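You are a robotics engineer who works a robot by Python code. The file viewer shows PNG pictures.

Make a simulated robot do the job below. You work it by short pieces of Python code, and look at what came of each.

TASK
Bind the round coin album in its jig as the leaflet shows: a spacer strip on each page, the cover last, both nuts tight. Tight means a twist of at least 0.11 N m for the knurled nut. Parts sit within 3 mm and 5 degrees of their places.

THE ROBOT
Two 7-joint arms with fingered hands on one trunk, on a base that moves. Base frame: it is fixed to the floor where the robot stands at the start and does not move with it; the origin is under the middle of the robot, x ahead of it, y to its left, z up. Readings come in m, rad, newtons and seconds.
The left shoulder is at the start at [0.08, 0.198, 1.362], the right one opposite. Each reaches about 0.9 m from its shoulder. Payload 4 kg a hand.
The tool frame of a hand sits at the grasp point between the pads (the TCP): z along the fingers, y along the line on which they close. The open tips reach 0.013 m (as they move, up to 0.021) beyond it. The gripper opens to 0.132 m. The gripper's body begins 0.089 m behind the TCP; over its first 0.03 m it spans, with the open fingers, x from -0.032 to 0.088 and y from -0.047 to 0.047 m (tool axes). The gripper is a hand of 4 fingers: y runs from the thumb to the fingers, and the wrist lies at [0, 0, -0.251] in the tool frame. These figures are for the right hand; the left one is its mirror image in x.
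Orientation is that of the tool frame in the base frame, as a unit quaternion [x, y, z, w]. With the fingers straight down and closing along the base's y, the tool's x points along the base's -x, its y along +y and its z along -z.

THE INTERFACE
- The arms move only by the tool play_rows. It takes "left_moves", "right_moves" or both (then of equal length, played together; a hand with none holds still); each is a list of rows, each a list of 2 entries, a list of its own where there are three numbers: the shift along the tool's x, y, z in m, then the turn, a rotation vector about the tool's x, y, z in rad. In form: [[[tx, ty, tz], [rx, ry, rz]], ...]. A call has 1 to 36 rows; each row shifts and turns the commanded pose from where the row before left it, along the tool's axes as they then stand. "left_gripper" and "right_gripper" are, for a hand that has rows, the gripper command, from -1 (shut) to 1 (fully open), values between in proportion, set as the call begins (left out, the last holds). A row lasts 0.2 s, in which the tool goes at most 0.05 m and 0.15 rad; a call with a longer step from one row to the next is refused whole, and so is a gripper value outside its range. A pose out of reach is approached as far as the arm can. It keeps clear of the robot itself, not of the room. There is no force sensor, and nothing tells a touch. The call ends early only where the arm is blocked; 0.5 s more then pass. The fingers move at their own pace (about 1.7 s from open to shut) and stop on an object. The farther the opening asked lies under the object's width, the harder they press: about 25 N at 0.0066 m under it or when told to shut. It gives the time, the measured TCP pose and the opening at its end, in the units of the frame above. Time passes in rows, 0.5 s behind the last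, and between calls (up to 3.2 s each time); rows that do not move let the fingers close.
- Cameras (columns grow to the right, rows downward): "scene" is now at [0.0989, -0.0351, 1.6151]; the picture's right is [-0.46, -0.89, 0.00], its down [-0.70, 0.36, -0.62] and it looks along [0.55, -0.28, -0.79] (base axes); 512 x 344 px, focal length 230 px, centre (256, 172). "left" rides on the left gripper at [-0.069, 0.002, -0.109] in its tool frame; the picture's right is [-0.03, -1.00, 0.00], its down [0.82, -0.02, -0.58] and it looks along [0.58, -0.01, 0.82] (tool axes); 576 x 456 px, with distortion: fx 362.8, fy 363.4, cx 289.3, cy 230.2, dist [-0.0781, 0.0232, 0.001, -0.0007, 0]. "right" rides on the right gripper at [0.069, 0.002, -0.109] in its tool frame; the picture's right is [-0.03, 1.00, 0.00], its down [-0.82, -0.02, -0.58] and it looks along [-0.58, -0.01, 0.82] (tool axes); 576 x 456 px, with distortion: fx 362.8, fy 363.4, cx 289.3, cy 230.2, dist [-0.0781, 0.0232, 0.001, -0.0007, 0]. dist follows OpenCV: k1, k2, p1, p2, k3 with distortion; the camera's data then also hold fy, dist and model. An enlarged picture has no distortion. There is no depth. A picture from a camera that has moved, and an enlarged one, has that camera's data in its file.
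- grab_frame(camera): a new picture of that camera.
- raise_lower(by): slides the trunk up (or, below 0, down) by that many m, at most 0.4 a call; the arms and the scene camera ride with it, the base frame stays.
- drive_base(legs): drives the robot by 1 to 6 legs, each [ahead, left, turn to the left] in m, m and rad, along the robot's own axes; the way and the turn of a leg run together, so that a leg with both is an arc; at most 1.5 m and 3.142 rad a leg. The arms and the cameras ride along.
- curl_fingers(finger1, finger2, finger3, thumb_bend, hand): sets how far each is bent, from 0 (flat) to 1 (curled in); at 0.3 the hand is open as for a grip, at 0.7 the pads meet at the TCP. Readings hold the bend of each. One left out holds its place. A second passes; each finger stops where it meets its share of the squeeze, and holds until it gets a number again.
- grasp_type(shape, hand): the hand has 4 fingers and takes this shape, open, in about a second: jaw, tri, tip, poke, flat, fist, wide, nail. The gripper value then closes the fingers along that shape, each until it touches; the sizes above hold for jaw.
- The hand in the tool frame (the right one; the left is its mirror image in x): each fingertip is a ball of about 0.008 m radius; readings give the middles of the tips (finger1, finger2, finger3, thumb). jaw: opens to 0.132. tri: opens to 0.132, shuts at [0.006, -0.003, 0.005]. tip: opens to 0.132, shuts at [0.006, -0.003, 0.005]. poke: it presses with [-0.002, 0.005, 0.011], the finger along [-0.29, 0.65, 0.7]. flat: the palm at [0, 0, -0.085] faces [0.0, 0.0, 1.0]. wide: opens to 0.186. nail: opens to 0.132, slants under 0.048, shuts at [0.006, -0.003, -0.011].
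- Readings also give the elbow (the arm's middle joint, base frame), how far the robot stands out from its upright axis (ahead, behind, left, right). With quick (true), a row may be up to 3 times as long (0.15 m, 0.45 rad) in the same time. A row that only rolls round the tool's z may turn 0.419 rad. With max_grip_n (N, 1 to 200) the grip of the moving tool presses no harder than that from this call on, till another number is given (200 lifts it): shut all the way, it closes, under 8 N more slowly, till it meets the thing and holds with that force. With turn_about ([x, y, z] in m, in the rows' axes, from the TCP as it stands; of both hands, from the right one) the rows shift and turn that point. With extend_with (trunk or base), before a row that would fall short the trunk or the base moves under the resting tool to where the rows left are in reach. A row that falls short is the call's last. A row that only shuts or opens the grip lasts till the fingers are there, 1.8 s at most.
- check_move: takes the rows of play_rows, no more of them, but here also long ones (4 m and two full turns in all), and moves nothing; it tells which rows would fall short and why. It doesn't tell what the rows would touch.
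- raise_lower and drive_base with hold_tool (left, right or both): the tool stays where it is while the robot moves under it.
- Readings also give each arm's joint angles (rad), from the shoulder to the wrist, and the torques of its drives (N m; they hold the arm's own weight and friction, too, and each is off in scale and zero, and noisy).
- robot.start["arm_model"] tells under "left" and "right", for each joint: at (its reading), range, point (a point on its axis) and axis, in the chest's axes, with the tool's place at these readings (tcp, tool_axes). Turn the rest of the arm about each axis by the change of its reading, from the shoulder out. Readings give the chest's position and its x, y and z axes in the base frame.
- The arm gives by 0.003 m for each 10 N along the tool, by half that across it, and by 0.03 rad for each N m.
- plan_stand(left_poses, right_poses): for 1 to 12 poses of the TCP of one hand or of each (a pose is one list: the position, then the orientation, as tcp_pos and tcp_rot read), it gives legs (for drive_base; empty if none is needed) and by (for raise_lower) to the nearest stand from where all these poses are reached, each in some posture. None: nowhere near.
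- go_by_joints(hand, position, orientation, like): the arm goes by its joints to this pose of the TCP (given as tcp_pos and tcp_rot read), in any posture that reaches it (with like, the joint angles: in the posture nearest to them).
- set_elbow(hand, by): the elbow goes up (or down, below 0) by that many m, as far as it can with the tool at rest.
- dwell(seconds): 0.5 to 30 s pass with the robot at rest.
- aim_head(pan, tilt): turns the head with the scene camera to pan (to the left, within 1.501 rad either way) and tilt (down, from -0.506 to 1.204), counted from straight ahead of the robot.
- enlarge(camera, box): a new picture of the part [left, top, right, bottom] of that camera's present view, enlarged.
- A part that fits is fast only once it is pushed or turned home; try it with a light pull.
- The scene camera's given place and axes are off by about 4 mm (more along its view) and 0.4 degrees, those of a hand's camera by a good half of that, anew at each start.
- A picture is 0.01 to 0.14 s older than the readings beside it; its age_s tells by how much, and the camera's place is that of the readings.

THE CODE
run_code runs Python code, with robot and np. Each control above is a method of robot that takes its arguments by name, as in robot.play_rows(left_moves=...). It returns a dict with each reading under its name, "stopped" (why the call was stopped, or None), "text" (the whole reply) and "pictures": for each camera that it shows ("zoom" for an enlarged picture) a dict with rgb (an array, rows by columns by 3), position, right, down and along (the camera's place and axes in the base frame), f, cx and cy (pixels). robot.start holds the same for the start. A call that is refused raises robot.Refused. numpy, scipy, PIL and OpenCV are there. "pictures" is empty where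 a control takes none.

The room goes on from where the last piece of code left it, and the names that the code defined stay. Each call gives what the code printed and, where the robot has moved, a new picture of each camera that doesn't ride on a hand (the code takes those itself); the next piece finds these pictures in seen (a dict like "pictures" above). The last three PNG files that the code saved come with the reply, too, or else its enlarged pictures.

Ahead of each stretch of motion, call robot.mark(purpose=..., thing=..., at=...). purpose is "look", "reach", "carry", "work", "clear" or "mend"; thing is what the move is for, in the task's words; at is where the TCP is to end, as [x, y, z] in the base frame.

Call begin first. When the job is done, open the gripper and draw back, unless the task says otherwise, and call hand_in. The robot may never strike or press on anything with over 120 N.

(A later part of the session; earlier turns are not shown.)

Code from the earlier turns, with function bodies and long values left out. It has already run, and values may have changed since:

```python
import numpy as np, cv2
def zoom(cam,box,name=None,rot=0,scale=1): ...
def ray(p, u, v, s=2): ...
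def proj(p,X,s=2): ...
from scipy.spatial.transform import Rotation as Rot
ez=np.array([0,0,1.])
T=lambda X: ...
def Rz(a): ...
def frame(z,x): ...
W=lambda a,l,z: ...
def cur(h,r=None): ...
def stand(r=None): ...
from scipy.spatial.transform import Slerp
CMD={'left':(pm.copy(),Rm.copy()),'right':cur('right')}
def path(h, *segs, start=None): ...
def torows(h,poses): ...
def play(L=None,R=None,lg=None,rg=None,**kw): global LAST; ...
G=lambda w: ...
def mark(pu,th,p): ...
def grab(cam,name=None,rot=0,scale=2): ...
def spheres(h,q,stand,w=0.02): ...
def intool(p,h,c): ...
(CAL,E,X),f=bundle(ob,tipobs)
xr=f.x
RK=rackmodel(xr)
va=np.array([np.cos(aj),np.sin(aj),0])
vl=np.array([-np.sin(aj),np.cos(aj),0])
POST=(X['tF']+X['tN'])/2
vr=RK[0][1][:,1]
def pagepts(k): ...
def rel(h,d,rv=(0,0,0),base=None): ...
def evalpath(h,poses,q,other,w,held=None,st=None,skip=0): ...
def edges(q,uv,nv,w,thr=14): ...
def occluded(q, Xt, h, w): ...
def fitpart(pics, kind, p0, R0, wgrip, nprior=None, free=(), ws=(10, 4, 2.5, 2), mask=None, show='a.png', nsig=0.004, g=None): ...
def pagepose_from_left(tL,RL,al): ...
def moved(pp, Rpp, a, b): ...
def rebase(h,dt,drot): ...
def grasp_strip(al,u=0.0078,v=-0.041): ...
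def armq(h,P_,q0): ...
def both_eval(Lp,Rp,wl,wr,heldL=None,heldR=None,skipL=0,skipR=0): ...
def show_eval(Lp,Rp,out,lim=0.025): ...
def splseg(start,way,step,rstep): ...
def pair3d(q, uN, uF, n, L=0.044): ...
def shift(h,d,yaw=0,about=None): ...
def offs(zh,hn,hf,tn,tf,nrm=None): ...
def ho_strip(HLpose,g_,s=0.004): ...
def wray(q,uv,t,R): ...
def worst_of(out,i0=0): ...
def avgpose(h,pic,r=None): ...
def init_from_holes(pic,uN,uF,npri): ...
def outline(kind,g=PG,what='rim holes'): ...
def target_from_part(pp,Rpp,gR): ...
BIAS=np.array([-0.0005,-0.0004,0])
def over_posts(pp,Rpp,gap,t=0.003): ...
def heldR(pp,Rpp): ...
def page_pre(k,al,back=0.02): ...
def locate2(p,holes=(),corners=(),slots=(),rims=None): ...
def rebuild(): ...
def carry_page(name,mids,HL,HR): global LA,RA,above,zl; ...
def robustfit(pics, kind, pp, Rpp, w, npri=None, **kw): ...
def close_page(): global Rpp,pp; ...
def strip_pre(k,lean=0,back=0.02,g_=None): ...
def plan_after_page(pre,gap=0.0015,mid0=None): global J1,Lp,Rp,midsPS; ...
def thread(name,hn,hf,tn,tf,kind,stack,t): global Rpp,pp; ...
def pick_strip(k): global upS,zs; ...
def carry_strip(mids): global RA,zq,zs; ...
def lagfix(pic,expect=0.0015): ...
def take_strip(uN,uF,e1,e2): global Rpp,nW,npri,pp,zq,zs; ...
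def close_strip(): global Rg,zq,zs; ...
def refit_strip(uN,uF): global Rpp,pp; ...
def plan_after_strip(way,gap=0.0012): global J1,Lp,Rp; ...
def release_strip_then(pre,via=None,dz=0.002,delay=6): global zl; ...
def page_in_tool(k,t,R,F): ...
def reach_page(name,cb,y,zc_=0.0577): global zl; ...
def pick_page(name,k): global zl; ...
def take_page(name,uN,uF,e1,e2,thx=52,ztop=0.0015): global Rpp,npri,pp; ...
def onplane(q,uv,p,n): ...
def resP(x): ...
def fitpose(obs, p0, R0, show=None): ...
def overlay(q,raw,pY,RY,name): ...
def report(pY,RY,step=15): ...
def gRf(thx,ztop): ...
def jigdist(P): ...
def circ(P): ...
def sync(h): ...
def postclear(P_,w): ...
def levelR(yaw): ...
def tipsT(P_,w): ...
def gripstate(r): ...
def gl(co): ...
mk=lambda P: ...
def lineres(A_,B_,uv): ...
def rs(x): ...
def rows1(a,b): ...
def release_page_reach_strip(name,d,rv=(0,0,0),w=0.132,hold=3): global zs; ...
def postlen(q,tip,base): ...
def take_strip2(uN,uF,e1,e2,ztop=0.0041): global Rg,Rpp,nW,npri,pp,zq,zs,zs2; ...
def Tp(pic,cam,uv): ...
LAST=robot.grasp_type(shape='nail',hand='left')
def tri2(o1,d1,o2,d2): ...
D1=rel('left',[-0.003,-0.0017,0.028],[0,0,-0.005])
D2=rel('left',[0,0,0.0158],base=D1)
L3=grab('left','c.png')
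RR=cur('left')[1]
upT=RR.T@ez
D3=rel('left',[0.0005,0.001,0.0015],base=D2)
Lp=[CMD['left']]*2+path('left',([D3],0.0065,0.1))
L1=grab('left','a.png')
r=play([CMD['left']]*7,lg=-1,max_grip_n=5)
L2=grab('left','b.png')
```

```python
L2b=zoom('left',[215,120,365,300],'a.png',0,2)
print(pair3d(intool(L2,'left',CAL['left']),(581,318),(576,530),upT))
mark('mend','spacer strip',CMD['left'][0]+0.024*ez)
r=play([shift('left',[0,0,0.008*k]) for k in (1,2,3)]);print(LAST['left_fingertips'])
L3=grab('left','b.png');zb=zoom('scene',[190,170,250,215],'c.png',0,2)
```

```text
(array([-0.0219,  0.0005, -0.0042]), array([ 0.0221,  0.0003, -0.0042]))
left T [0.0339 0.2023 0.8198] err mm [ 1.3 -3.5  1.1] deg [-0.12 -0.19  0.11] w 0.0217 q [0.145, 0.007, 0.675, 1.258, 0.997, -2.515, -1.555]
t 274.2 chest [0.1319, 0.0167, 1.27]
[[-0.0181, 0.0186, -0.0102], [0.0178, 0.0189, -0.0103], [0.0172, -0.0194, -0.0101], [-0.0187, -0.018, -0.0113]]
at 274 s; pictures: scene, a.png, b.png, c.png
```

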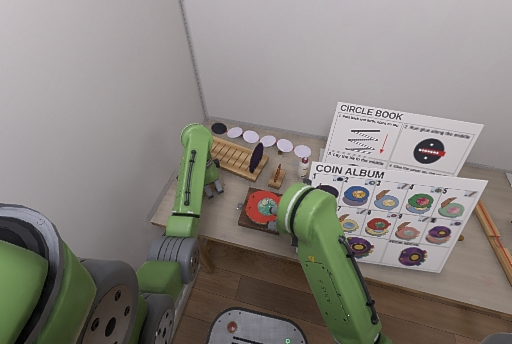

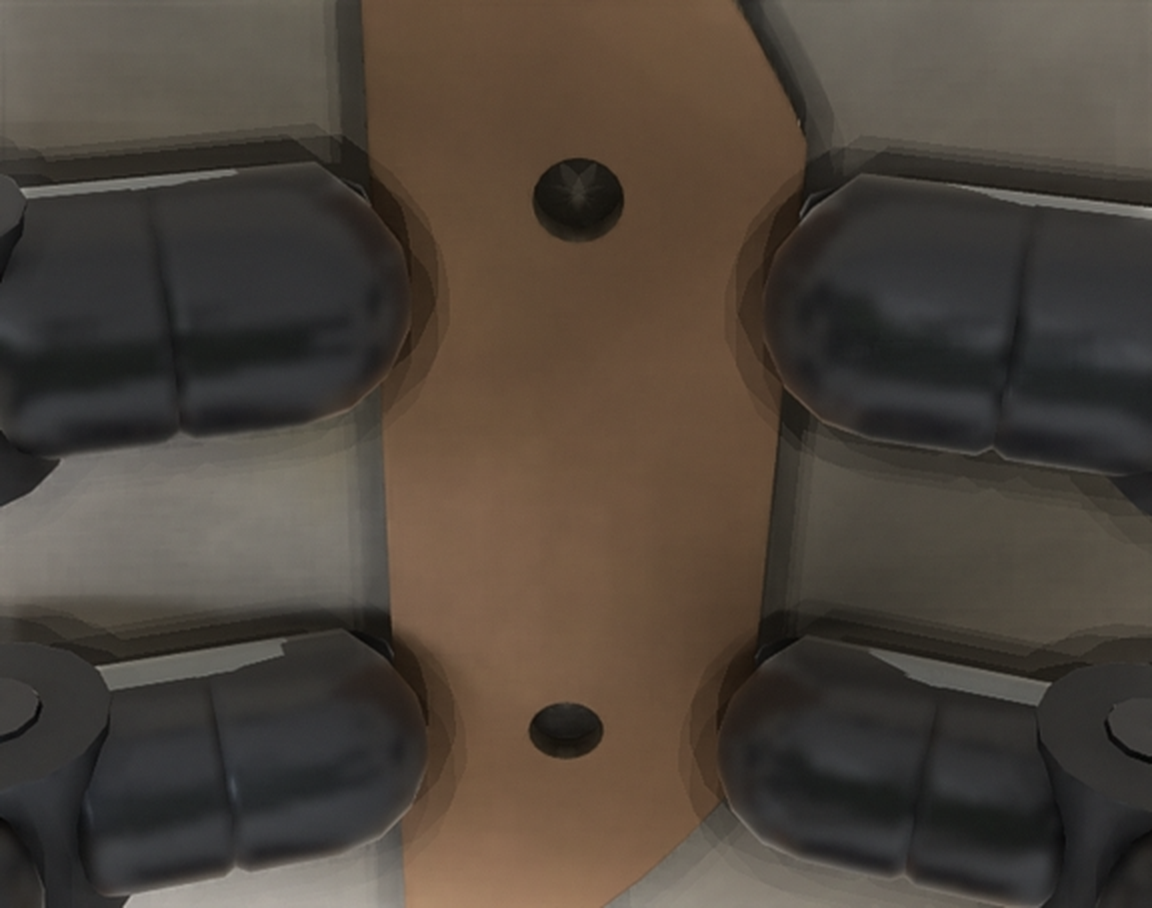

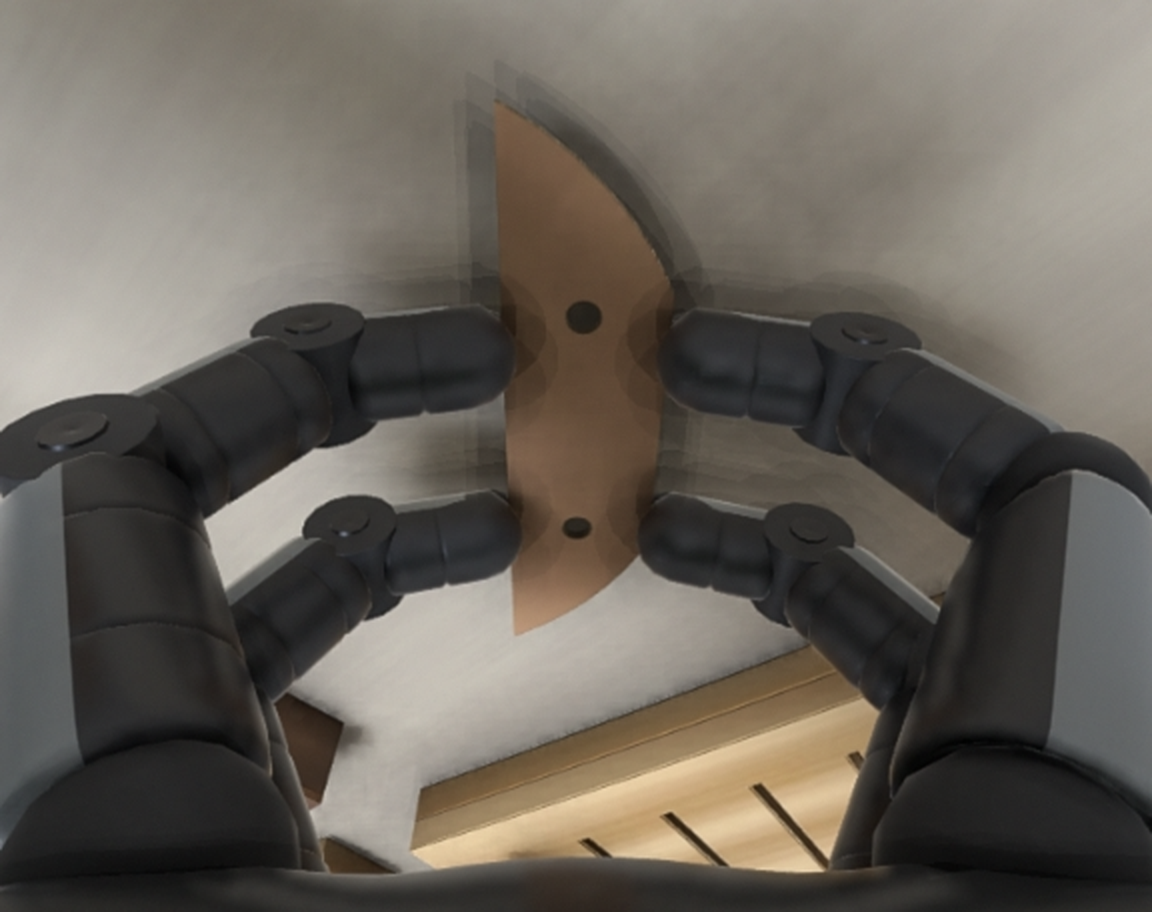

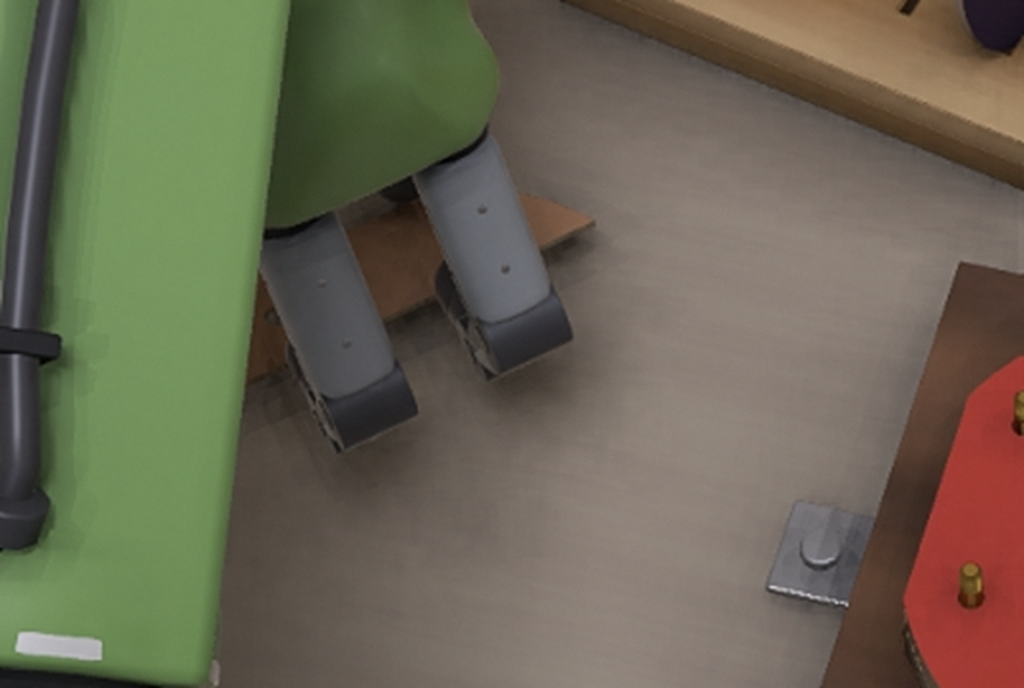

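```python
print('BIAS',BIAS,T(POST))
hN,hF=pair3d(intool(L3,'left',CAL['left']),(583,317),(577,528),upT);print(hN,hF)
hc=(hN+hF)/2;yw=np.arctan2((hF-hN)[1],(hF-hN)[0])
Rt=frame(-ez,va)@Rz(-yw)
OV=(W(-0.0047,0.0417,0.8532)-Rt@np.r_[hc[:2],0],Rt)
sl=Slerp([0,1],Rot.from_matrix([CMD['left'][1],Rt]))
way=[(W(0.028,0.175,0.852),sl(0.2).as_matrix()),(W(0.008,0.09,0.873),sl(0.75).as_matrix()),(OV[0]+0.012*ez,Rt)]
Lp=splseg(CMD['left'],way,0.018,0.09);Lp+=path(None,([OV],0.006,0.1),start=Lp[-1])
HS=np.array([[x,y,-0.003,0.003] for x in(-0.053,-0.026,0,0.026,0.053) for y in(-0.012,0.012)])
out=both_eval(Lp,[CMD['right']]*len(Lp),0.03,0.04,heldL=HS)
for (a,b,ql,qr),P_ in zip(out,Lp): print(T(P_[0]),{k:round(float(v),3) for k,v in a.items() if v<0.03},np.round(ql[5],2))
c=robot.check_move(left_moves=torows('left',Lp));print(c['text'][:200])
```

```text
BIAS [-0.0005 -0.0004  0.    ] [0.0001 0.0411 0.853 ]
[-0.0217  0.0002 -0.0034] [ 0.0223  0.0001 -0.0033]
[0.0304 0.1941 0.8318] {'table': 0.019} -2.58
[0.029  0.1826 0.8445] {} -2.63
[0.0273 0.1702 0.8562] {'q6': 0.029} -2.67
[0.0247 0.1561 0.8656] {'q6': 0.025} -2.69
[0.0213 0.1405 0.872 ] {'col': 0.029, 'q6': 0.024} -2.7
[0.0172 0.1241 0.8747] {'col': 0.027, 'q6': 0.025} -2.69
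[0.0128 0.1075 0.8747] {'col': 0.026, 'q6': 0.028} -2.68
[0.0083 0.091  0.8731] {'jig': 0.02, 'col': 0.026} -2.65
[0.0038 0.0746 0.8708] {'jig': 0.008, 'hjig': 0.025, 'col': 0.027} -2.63
[-0.0006  0.0582  0.8681] {'jig': 0.003, 'hjig': 0.016, 'col': 0.029} -2.6
[-0.005   0.0418  0.8652] {'jig': 0.016, 'hjig': 0.016} -2.58
[-0.005   0.0418  0.8592] {'jig': 0.014, 'hjig': 0.012} -2.56
[-0.005   0.0418  0.8532] {'jig': 0.015, 'hjig': 0.009} -2.54
every row is in reach
left fingertips at the last pose, as now bent (base frame): [[0.582, -0.03, 0.864], [0.616, -0.042, 0.864], [0.628, -0.007, 0.864], [0.593, 0.005, 0.864]]
at 274 s; pictures: scene
```

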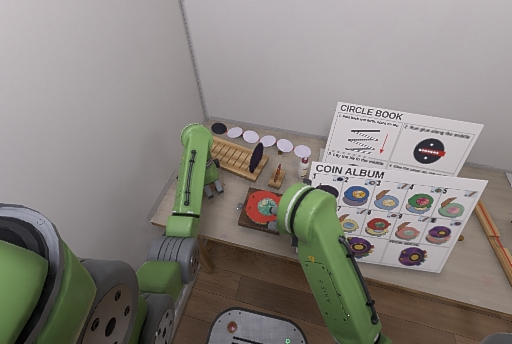

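```python
mark('carry','spacer strip',OV[0]);r=play(Lp);print(LAST['left_fingertips'])
zh=zoom('left',[230,135,350,285],'a.png',0,2);L5=grab('left','b.png');zb=zoom('scene',[225,180,285,225],'c.png',0,2)
```

```text
left T [-0.0025  0.0403  0.8536] err mm [ 1.8 -2.3  0.4] deg [-0.04 -0.23 -0.21] w 0.0217 q [-0.251, -0.316, 1.173, 1.065, 0.969, -2.48, -0.403]
t 277.3 chest [0.1299, 0.0164, 1.2769]
[[-0.0181, 0.0186, -0.0102], [0.0178, 0.0189, -0.0103], [0.0172, -0.0194, -0.0101], [-0.0189, -0.0188, -0.0115]]
at 277 s; pictures: scene, a.png, b.png, c.png
```

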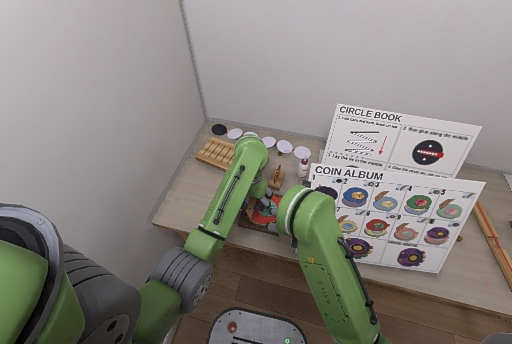

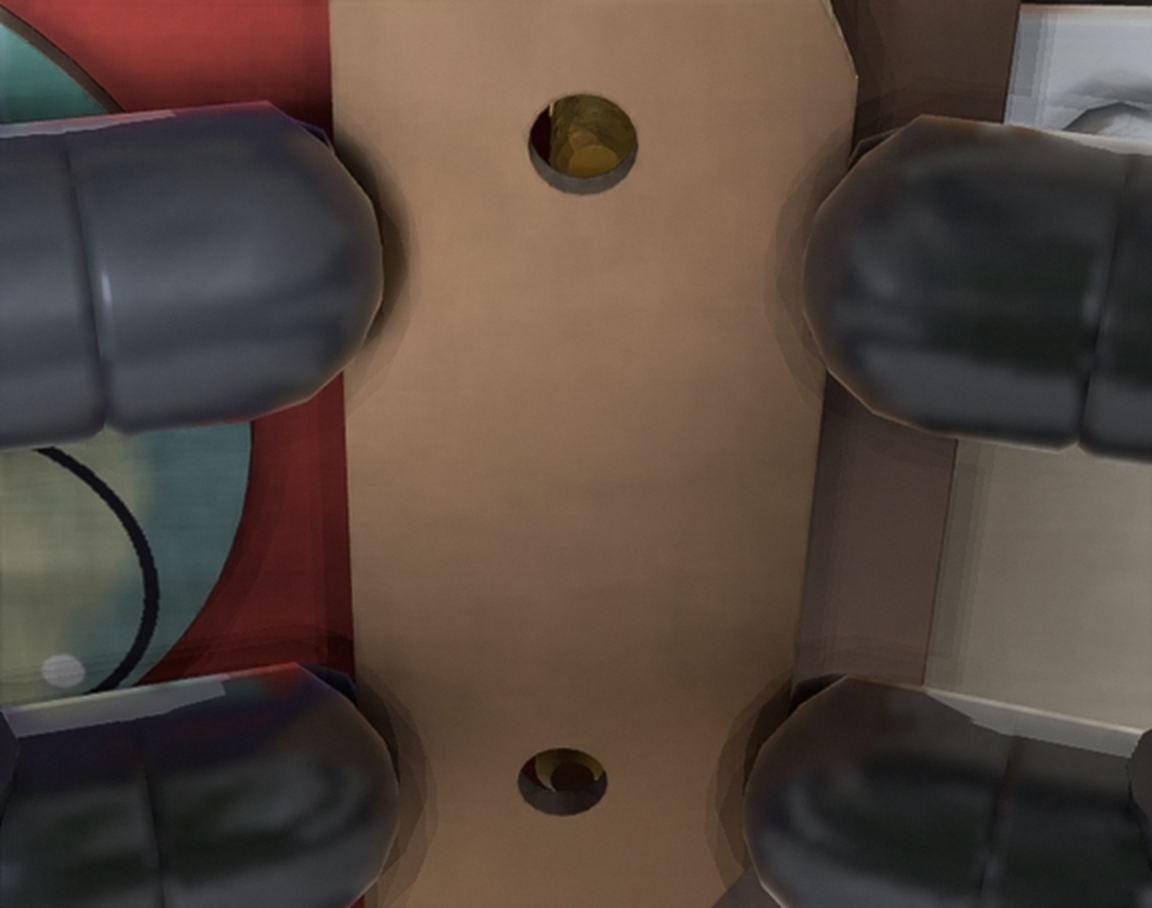

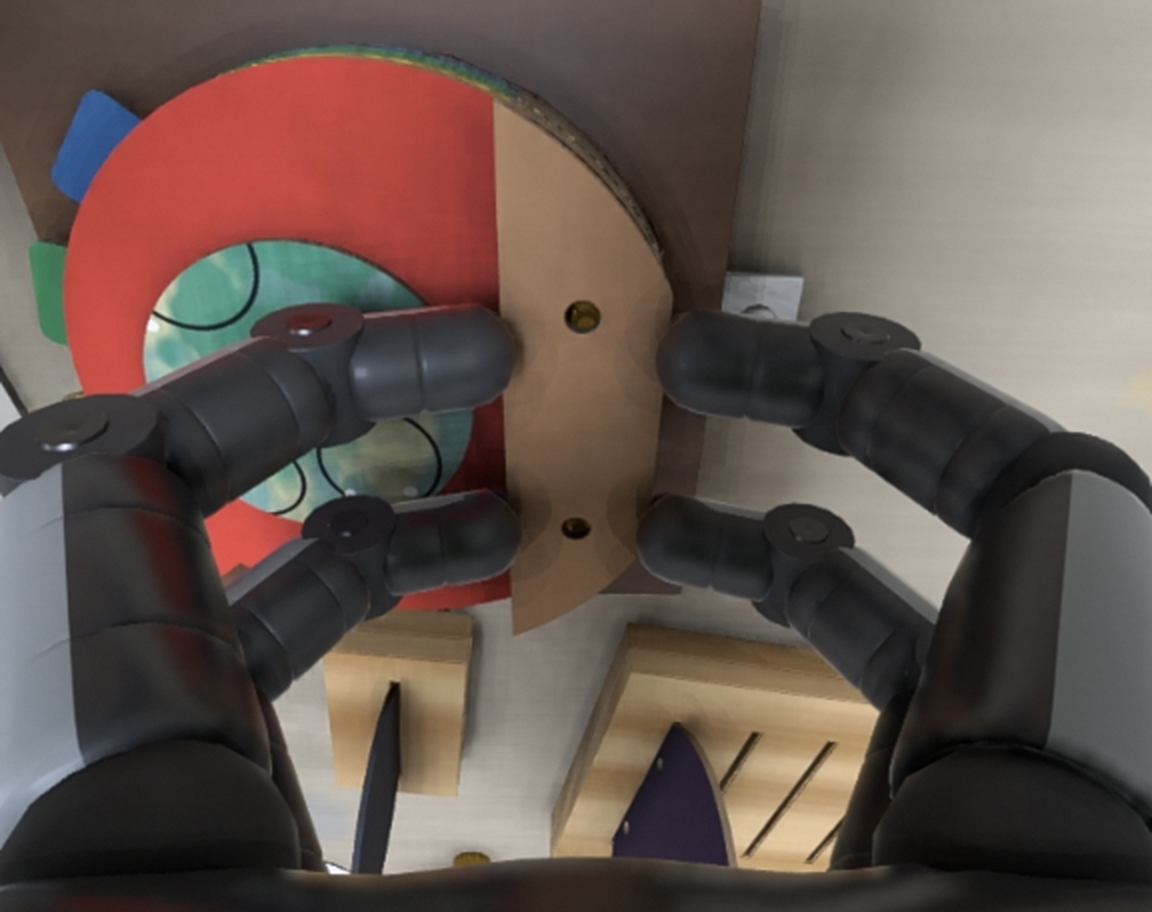

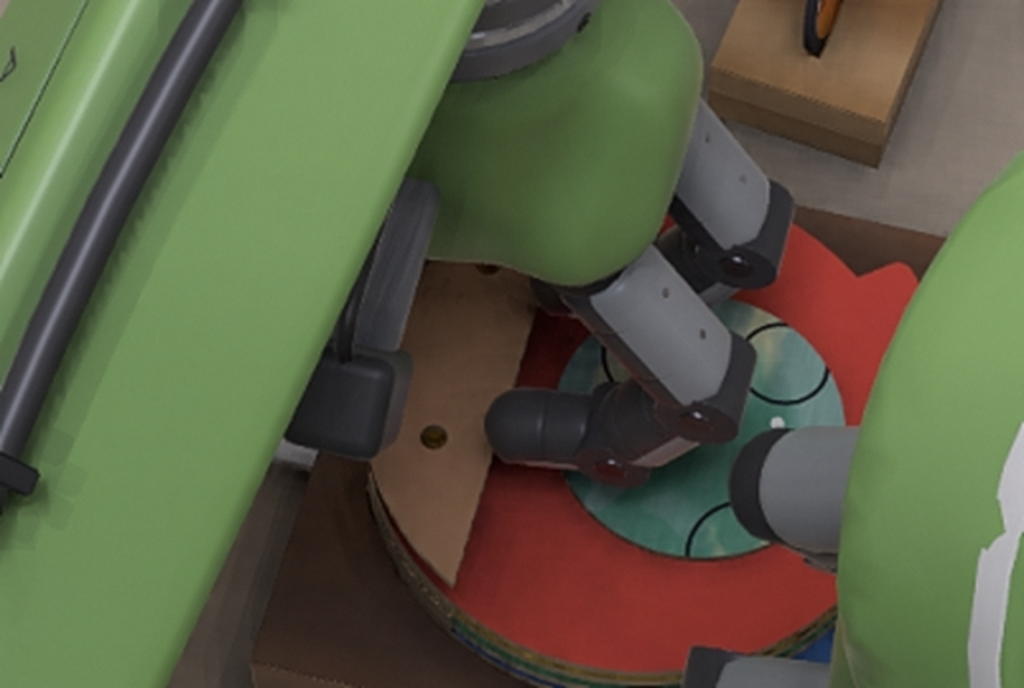

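```python
def offsL(zh,hn,hf,tn,tf):
    q=intool(zh,'left',CAL['left']);RR=cur('left')[1];upT=RR.T@ez
    hN,hF=pair3d(q,hn,hf,upT);tN,tF=pair3d(q,tn,tf,upT)
    a,b=RR@(tN-hN),RR@(tF-hF);yaw=((b-a)@vl)/0.044
    print('holes',hN,hF,'\noffset mm (a,l,z)',[np.round([x@va*1e3,x@vl*1e3,x[2]*1e3],2) for x in(a,b)],'yaw deg',round(np.degrees(yaw),2));return (a+b)/2,yaw,CMD['left'][0]+CMD['left'][1]@(hN+hF)/2
d,yaw,hc=offsL(zh,(583,144.5),(562.5,781.5),(594,164),(573,778))
zh2=zoom('left',[275,143,307,175],'a.png',0,2);zh3=zoom('left',[272,248,304,280],'b.png',0,2)
```

```text
holes [-0.0219  0.0002 -0.0039] [ 0.0221  0.0003 -0.0037] 
offset mm (a,l,z) [array([ 2.71,  0.68, -3.53]), array([ 2.72,  0.73, -3.53])] yaw deg 0.07
at 277 s; pictures: a.png, b.png
```

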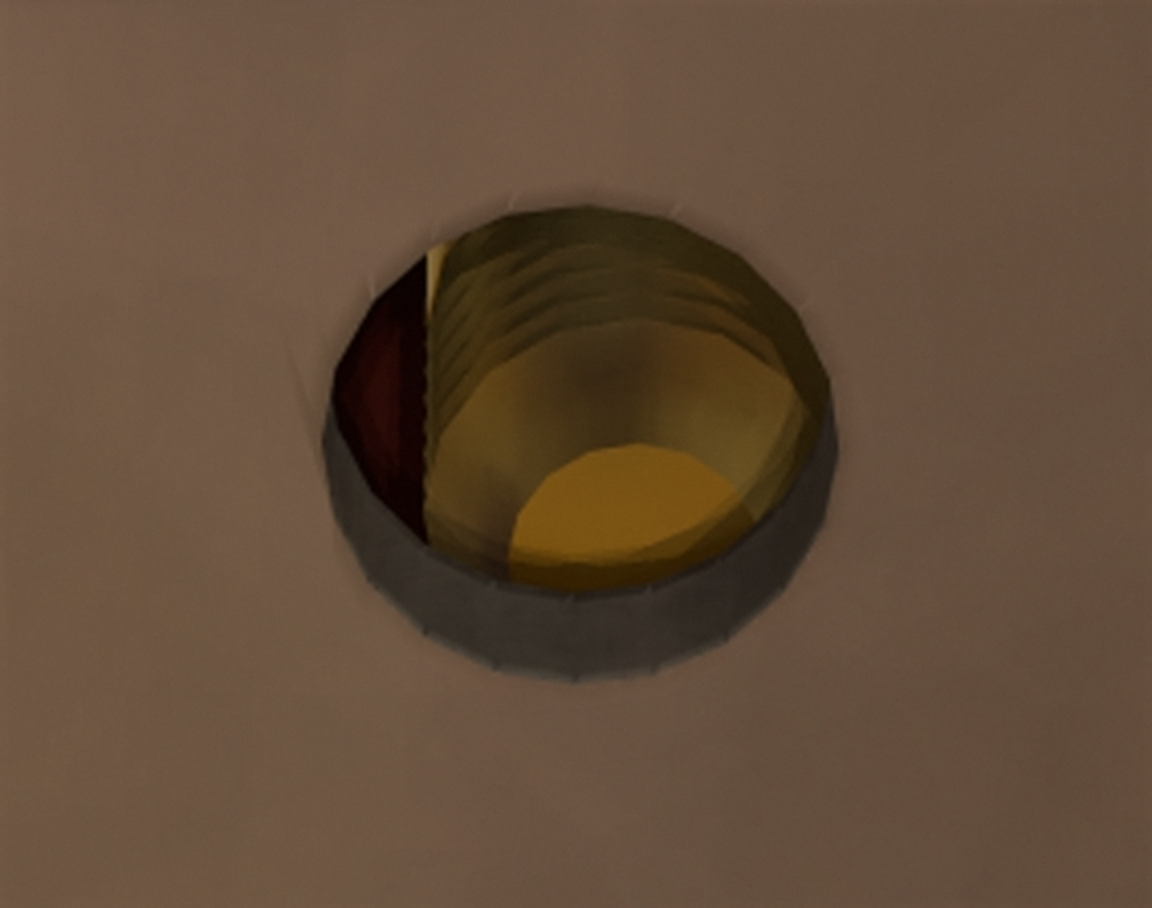

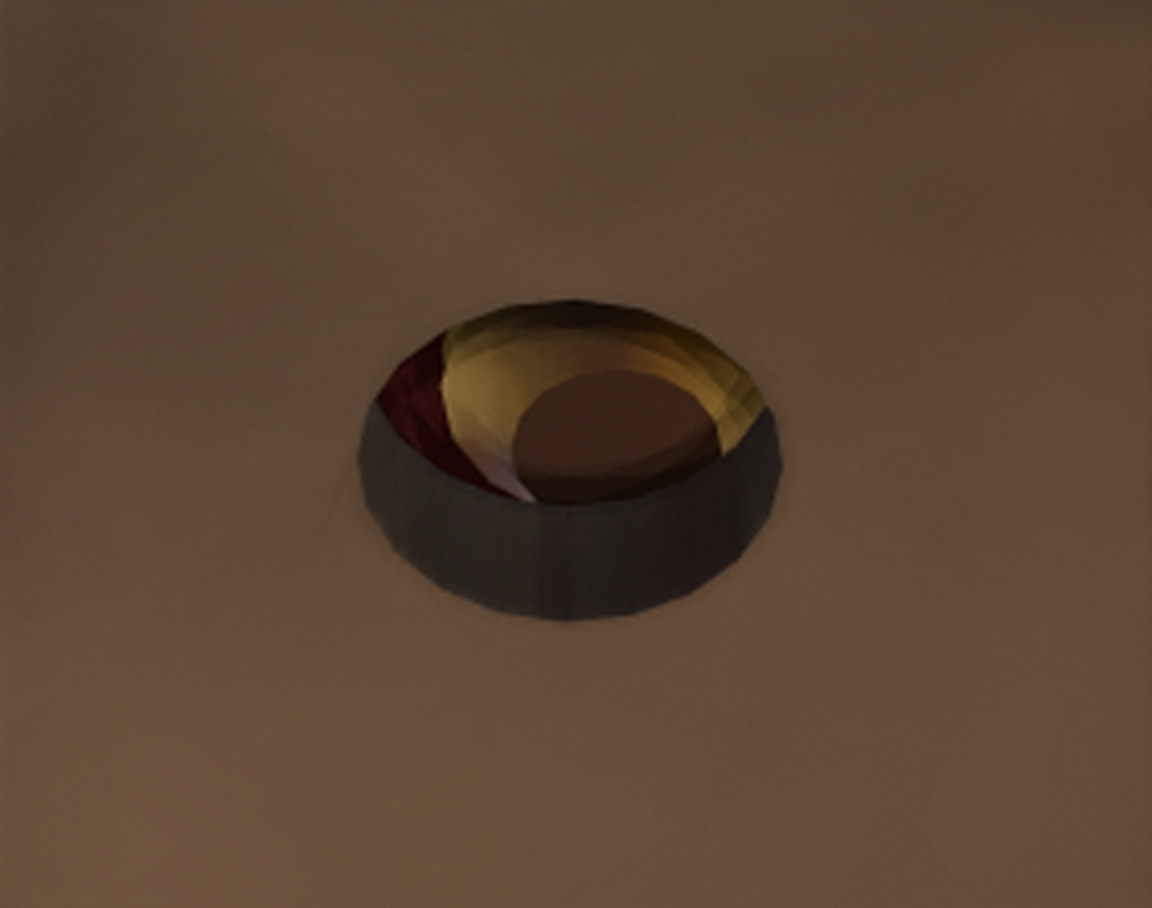

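```python
def conv(za_,uv,zb_,cam):
    o,d_=ray(za_,*uv);return proj(zb_,o+d_*0.1)
def conv(za_,uv,zb_):
    o,d_=ray(za_,*uv);z=d_@np.array(zb_['along']);u=zb_['cx']+zb_['f']*(d_@np.array(zb_['right']))/z;v=zb_['cy']+zb_['f']*(d_@np.array(zb_['down']))/z
    return ((u+0.5)*2-0.5,(v+0.5)*2-0.5)
U=[conv(zh2,(581,444),zh),conv(zh3,(570,460),zh),conv(zh2,(633,560),zh),conv(zh3,(617,450),zh)];print(np.round(U,1))
d,yaw,hc=offsL(zh,*U)
J2=shift('left',[d[0],d[1],0],yaw*0.8,hc);J3=(J2[0]-0.002*ez,J2[1]);J4=(J2[0]-0.0042*ez,J2[1])
assert np.linalg.norm(d[:2])<0.004
mark('carry','spacer strip',J4[0]);r=play([J2,J2,J3,J4]);print(LAST['left_fingertips'])
zh=zoom('left',[230,135,350,285],'a.png',0,2)
```

```text
[[583.4 145.4]
 [562.8 782.7]
 [594.6 170.2]
 [572.8 780.6]]
holes [-0.0219  0.0002 -0.004 ] [ 0.0221  0.0003 -0.0038] 
offset mm (a,l,z) [array([ 3.25,  0.7 , -4.01]), array([ 3.25,  0.71, -4.01])] yaw deg 0.01
left T [-0.0009  0.0401  0.8499] err mm [ 0.  -2.6  0.9] deg [-0.04 -0.23 -0.33] w 0.0217 q [-0.246, -0.3, 1.152, 1.061, 0.956, -2.463, -0.421]
t 278.5 chest [0.13, 0.0163, 1.2769]
[[-0.0181, 0.0186, -0.0102], [0.0178, 0.0189, -0.0103], [0.0172, -0.0194, -0.0101], [-0.0189, -0.0188, -0.0115]]
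at 278 s; pictures: scene, a.png
```

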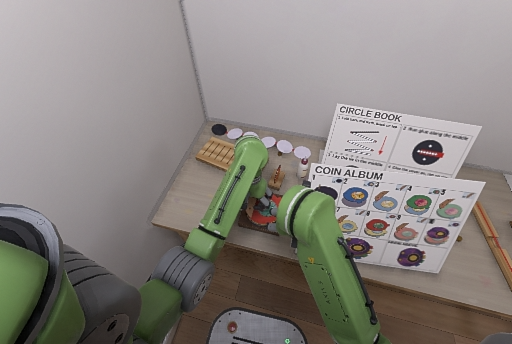

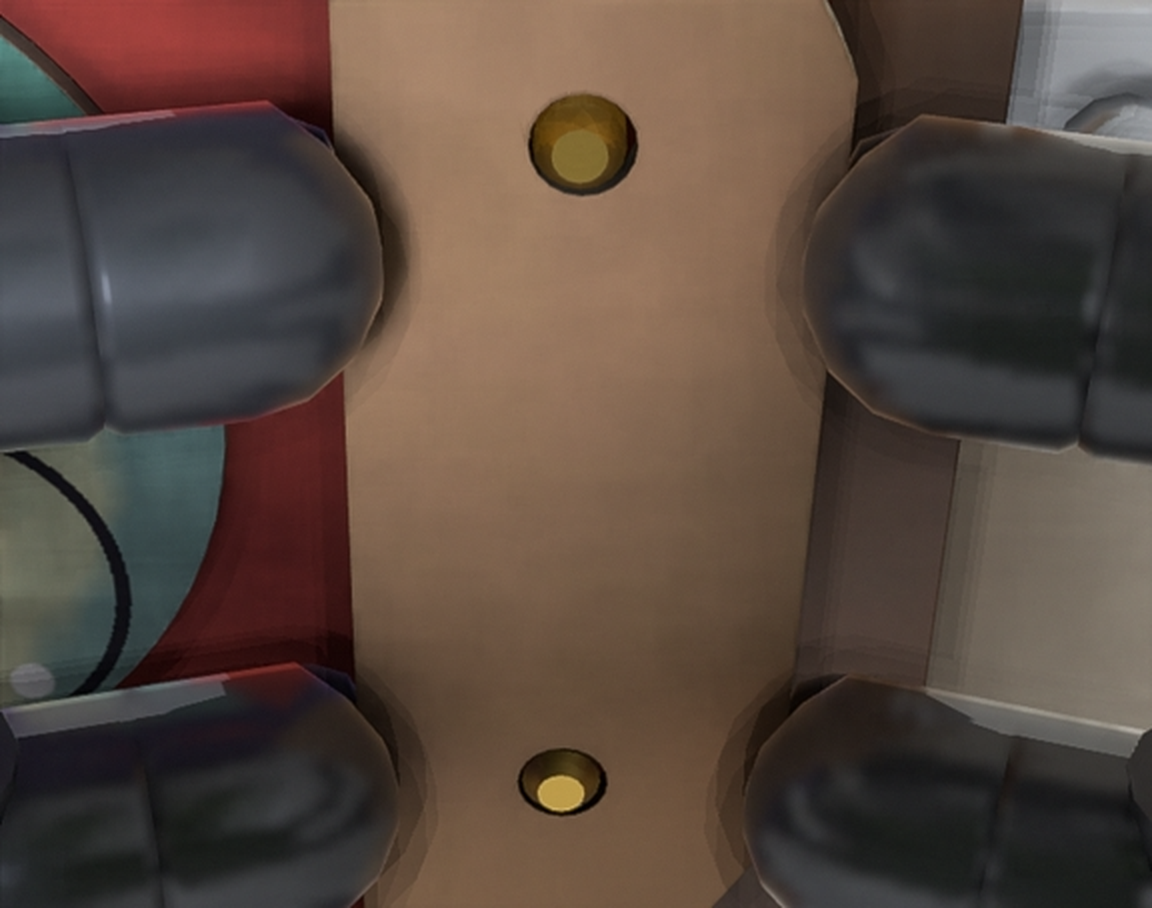

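```python
pre=page_pre(0,62,0.028);print(T(pre[0]),pre[1])
K0=shift('left',[0,0,-0.0025]);K1=shift('left',[0,0,-0.005])
mark('carry','spacer strip',K1[0]);r=play([K0,K1])
zh=zoom('left',[230,135,350,285],'a.png',0,2)
UP=(W(0.02,0.06,0.955),Slerp([0,1],Rot.from_matrix([K1[1],pre[1]]))(0.3).as_matrix())
K2=(K1[0]+0.03*ez,K1[1])
Lp=[K1,K1]+path(None,([K2],0.015,0.1),start=K1)+splseg(K2,[UP],0.03,0.1)
out=both_eval(Lp,[CMD['right']]*len(Lp),0.04,0.04)
for (a,b,ql,qr),P_ in zip(out,Lp): print(T(P_[0]),{k:round(float(v),3) for k,v in a.items() if v<0.03},np.round(ql,2))
print(evalpath('left',[UP],out[-1][2],spheres('right',LAST['right_joint angles'],stand(),0.132),0.132)[0])
```

```text
[0.1366 0.0781 0.9431] [[ 0.7671 -0.5126  0.3857]
 [-0.4375 -0.8578 -0.2698]
 [ 0.4691  0.0382 -0.8823]]
left T [0.0004 0.0411 0.8454] err mm [ 1.5 -2.1  1.4] deg [-0.15 -0.21 -0.22] w 0.0219 q [-0.248, -0.297, 1.133, 1.068, 0.941, -2.443, -0.435]
t 279.2 chest [0.1298, 0.0165, 1.277]
[-0.0018  0.0426  0.844 ] {'jig': 0.006} [-0.24 -0.3   1.13  1.07  0.94 -2.44 -0.44]
[-0.0018  0.0426  0.844 ] {'jig': 0.006} [-0.24 -0.3   1.13  1.07  0.94 -2.44 -0.44]
[-0.0018  0.0426  0.859 ] {'jig': 0.019} [-0.24 -0.31  1.19  1.05  0.98 -2.5  -0.4 ]
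[-0.0018  0.0426  0.874 ] {'jig': 0.023} [-0.24 -0.32  1.25  1.03  1.02 -2.55 -0.36]
[0.0055 0.0484 0.901 ] {'col': 0.029} [-0.22 -0.34  1.31  1.05  1.05 -2.59 -0.36]
[0.0127 0.0542 0.928 ] {'col': 0.028} [-0.2  -0.36  1.37  1.07  1.08 -2.62 -0.37]
[0.02  0.06  0.955] {'col': 0.026} [-0.18 -0.36  1.42  1.08  1.12 -2.65 -0.38]
{'leaf': 0.09832721382777046, 'wall': 0.17699468470740015, 'table': 0.13788492171624517, 'jig': 0.10226811050535903, 'coin': 0.09164173307496559, 'bottle': 0.15054665492687738, 'pages': 0.10449195806022935, 'rack': 0.14069499449542344, 'arms': 0.063, 'col': 0.026, 'sing': np.float64(0.2120049416915661), 'q6': np.float64(0.03149073432831355)}
at 279 s; pictures: scene, a.png
```

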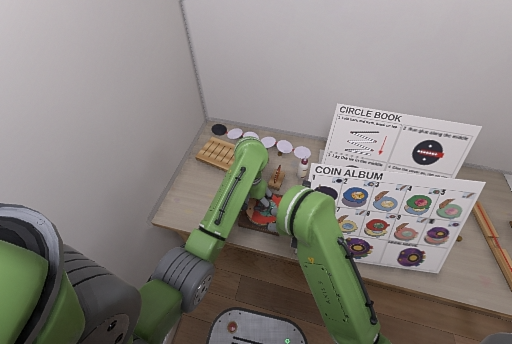

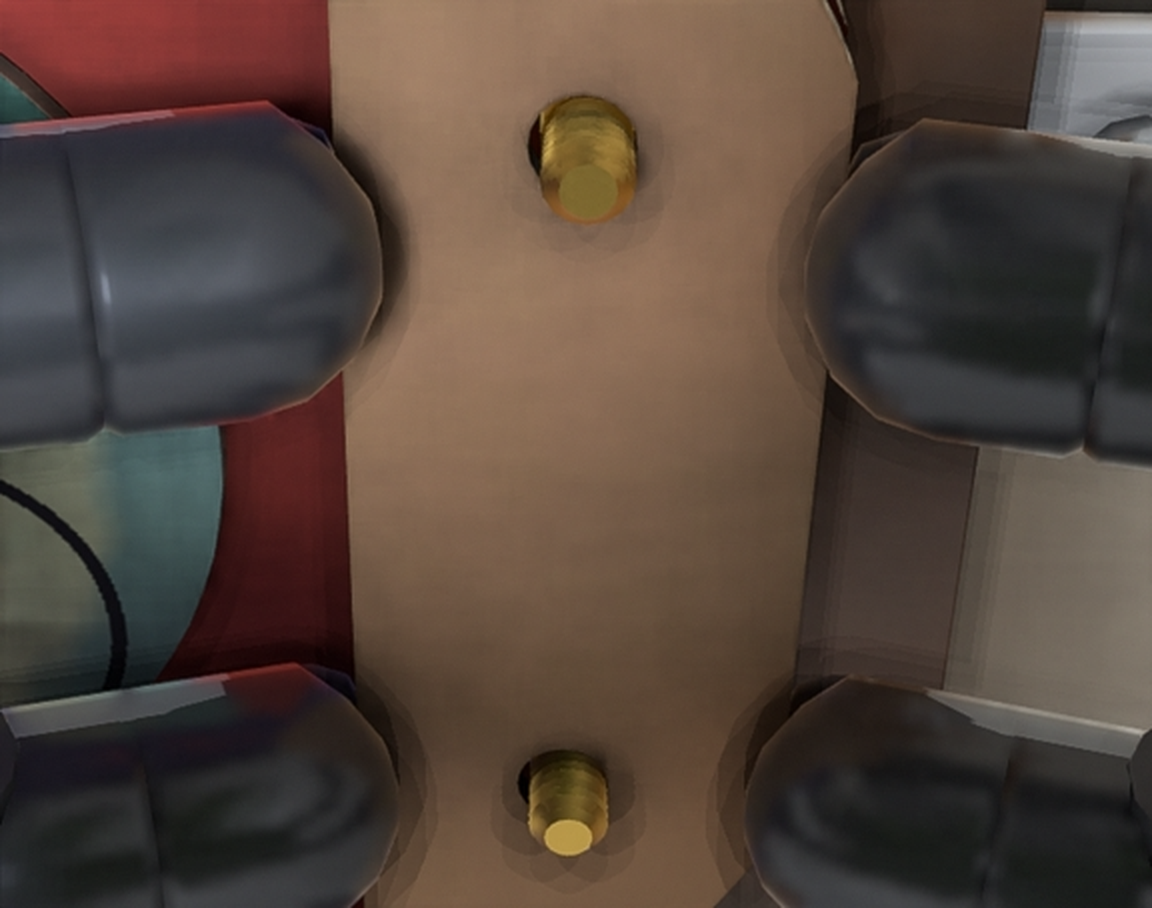

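```python
mark('clear','spacer strip',UP[0]);r=play(Lp,lg=G(0.040),max_grip_n=200)
L6=grab('left','a.png');zb=zoom('scene',[232,190,292,235],'b.png',0,2)
```

```text
left T [0.0213 0.0571 0.9546] err mm [ 0.3 -3.2 -0.4] deg [-0.14 -0.07 -0.03] w 0.0383 q [-0.19, -0.368, 1.44, 1.065, 1.096, -2.625, -0.398]
t 282.1 chest [0.1297, 0.0164, 1.2769]
at 282 s; pictures: scene, a.png, b.png
```

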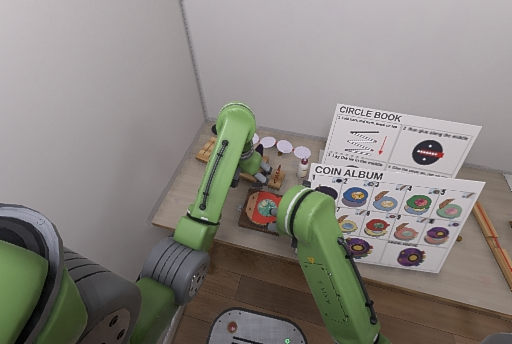

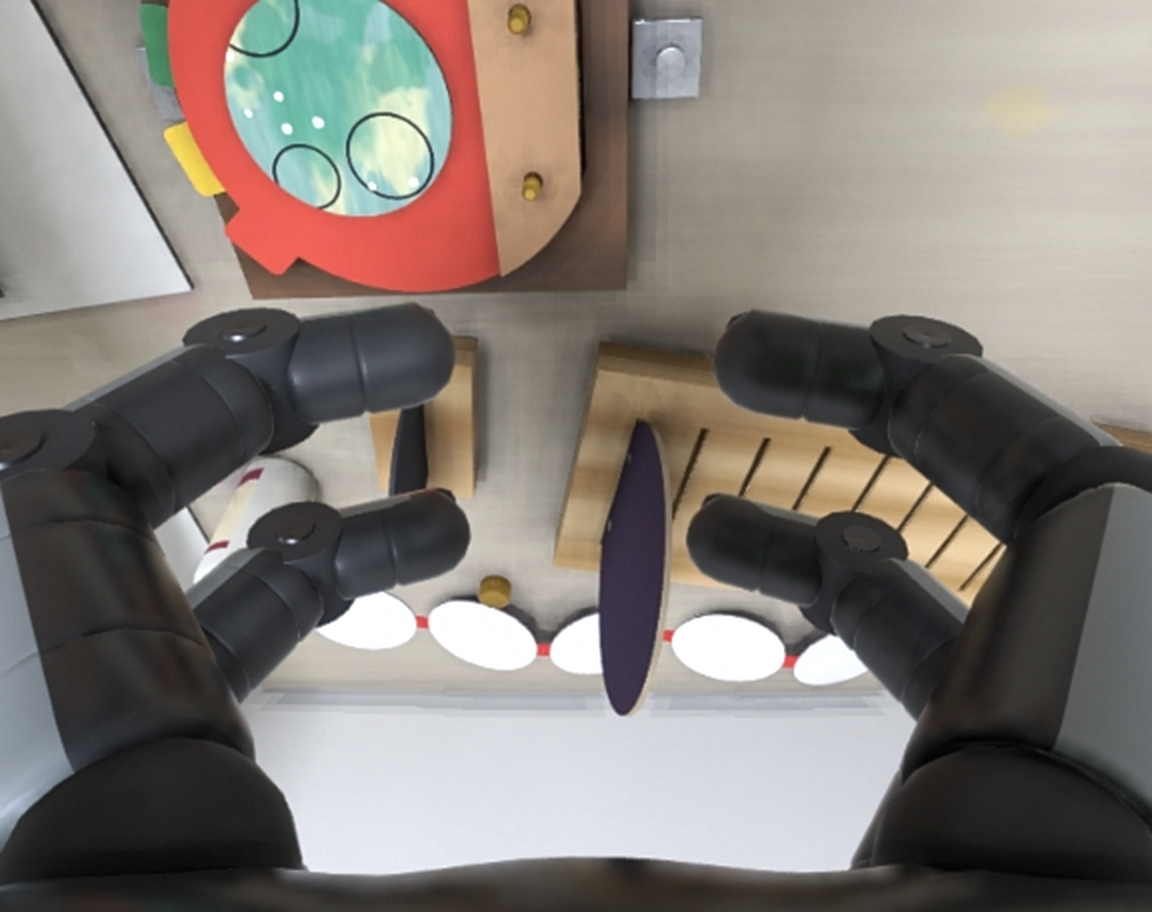

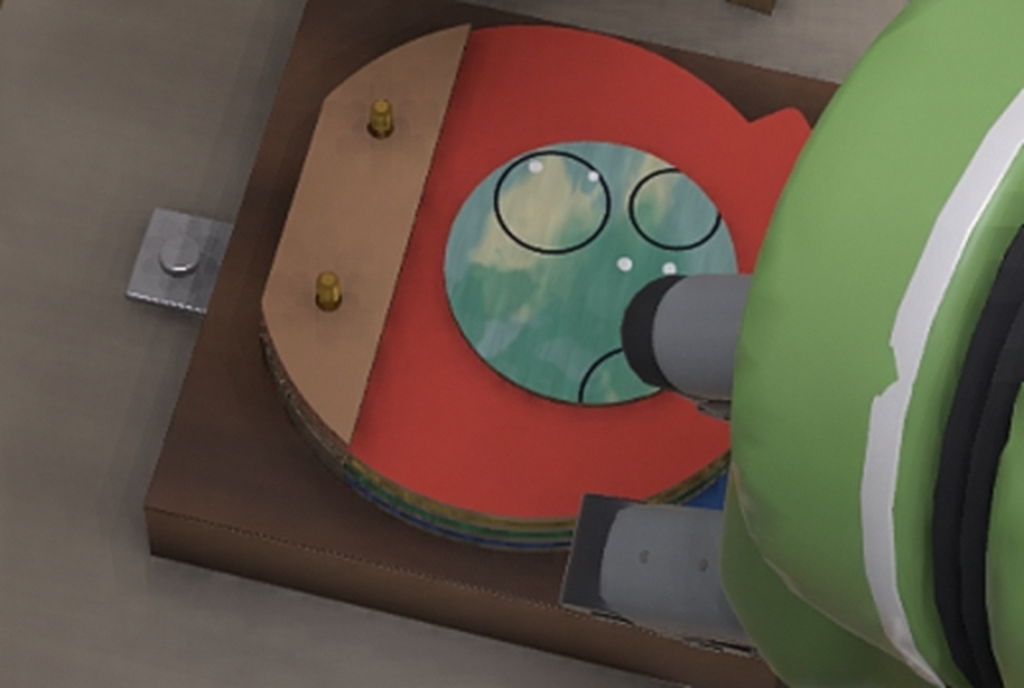

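```python
SLn=spheres('left',LAST['left_joint angles'],stand(),0.132)
w_,_=evalpath('right',[CMD['right']],np.array(LAST['right_joint angles']),SLn,0.132);print({k:round(float(v),3) for k,v in w_.items()})
assert min(w_.values())>0.015
top=rel('left',[0,0,-0.022],base=pre)
Lp=splseg(CMD['left'],[(W(0.08,0.07,0.972),Slerp([0,1],Rot.from_matrix([CMD['left'][1],pre[1]]))(0.6).as_matrix()),top,pre],0.016,0.06)
out=both_eval(Lp,[CMD['right']]*len(Lp),0.06,0.132);m_=worst_of(out);print(len(Lp))
c=robot.check_move(left_moves=torows('left',Lp));print(c['text'][:30])
if m_>0.005 and c['text'].startswith('every row'):
    mark('reach','cover',pre[0])
    LAST=robot.grasp_type(shape='jaw',hand='left');LAST=robot.grasp_type(shape='jaw',hand='right')
    r=play(Lp,lg=G(0.010))
    zl=zoom('left',[190,0,430,280],'a.png',0,2)
```

```text
{'leaf': 0.054, 'wall': 0.378, 'table': 0.141, 'jig': 0.125, 'coin': 0.191, 'bottle': 0.251, 'pages': 0.232, 'rack': 0.24, 'arms': 0.064, 'col': 0.049, 'sing': 0.196, 'q6': 0.061}
{'Lpages': 0.036, 'Lcol': 0.026}
9
every row is in reach
left fin
left T [0.1377 0.0746 0.9426] err mm [-0.  -3.7 -0.5] deg [ 0.06 -0.01 -0.15] w 0.0128 q [-0.075, -0.072, 0.956, 1.258, 0.805, -2.046, -1.016]
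t 286.2 chest [0.1303, 0.0163, 1.2769]
at 286 s; pictures: scene, a.png
```

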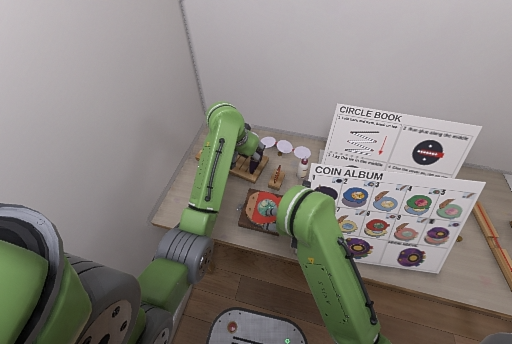

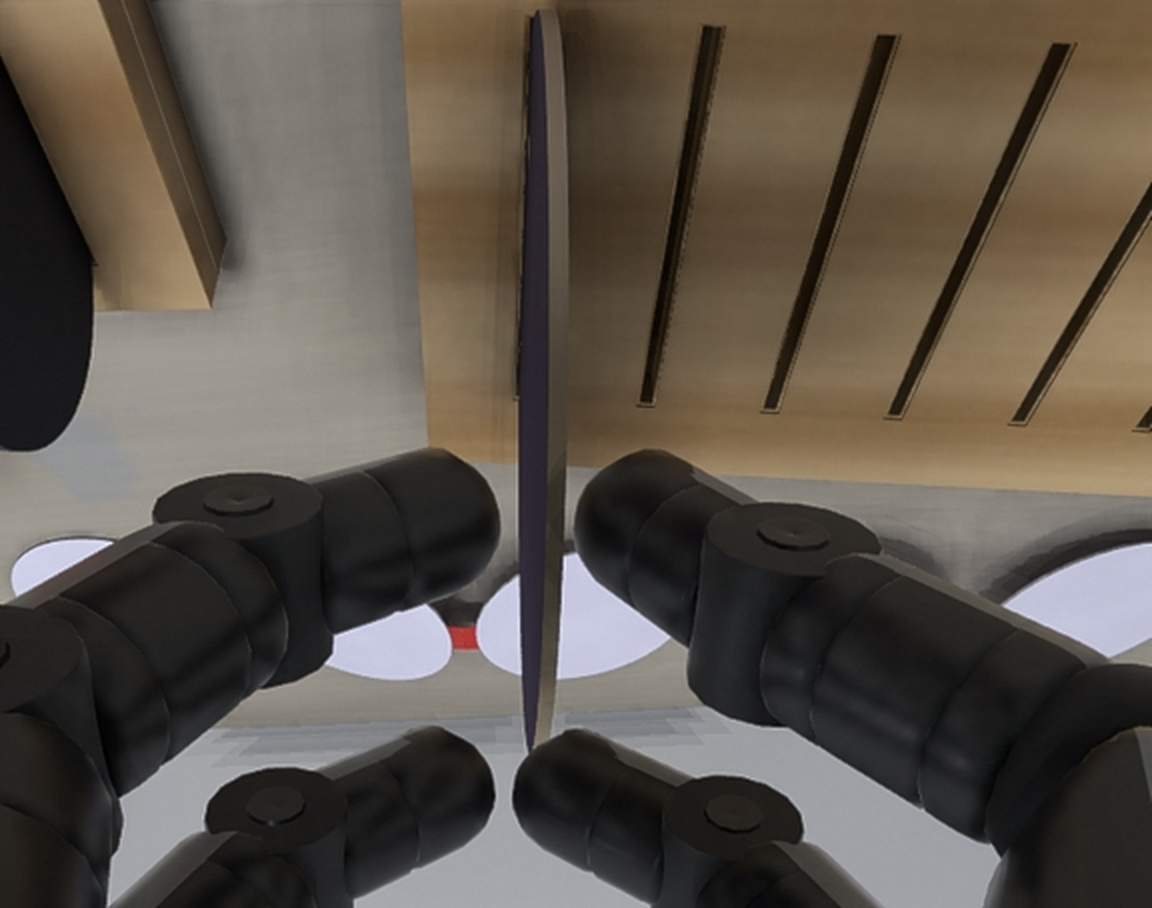

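```python
zl=zoom('left',[190,0,430,280],'a.png',0,2)
t0,R0=avgpose('left',zl);q=intool(zl,'left',CAL['left'])
for k in range(5):
    print(k,[np.round(proj(q,(RK[k][0]-0.003*ez+(s*0.0415-0.001)*vr-t0)@R0)[0]) for s in(-1,1)])
print(xr)
zl2=zoom('left',[270,0,340,140],'b.png',0,2);zl3=zoom('left',[270,120,340,260],'c.png',0,2)
```

```text
0 [array([538.,  31.]), array([522., 408.])]
1 [array([716.,  40.]), array([648., 415.])]
2 [array([893.,  49.]), array([773., 422.])]
3 [array([1067.,   58.]), array([896., 428.])]
4 [array([1245.,   67.]), array([1022.,  435.])]
[ 0.7824 -0.0526  0.8277 -0.5386  0.0279  0.0594  0.0391  0.0219  0.0128  0.0528 -0.0383 -0.0687 -0.0747 -0.0685 -0.0756  0.0009  0.0097  0.0154
  0.0179 -0.0002  0.0002  0.0002 -0.0001  0.0001 -0.0002 -0.      0.      0.    ]
at 286 s; pictures: a.png, b.png, c.png
```

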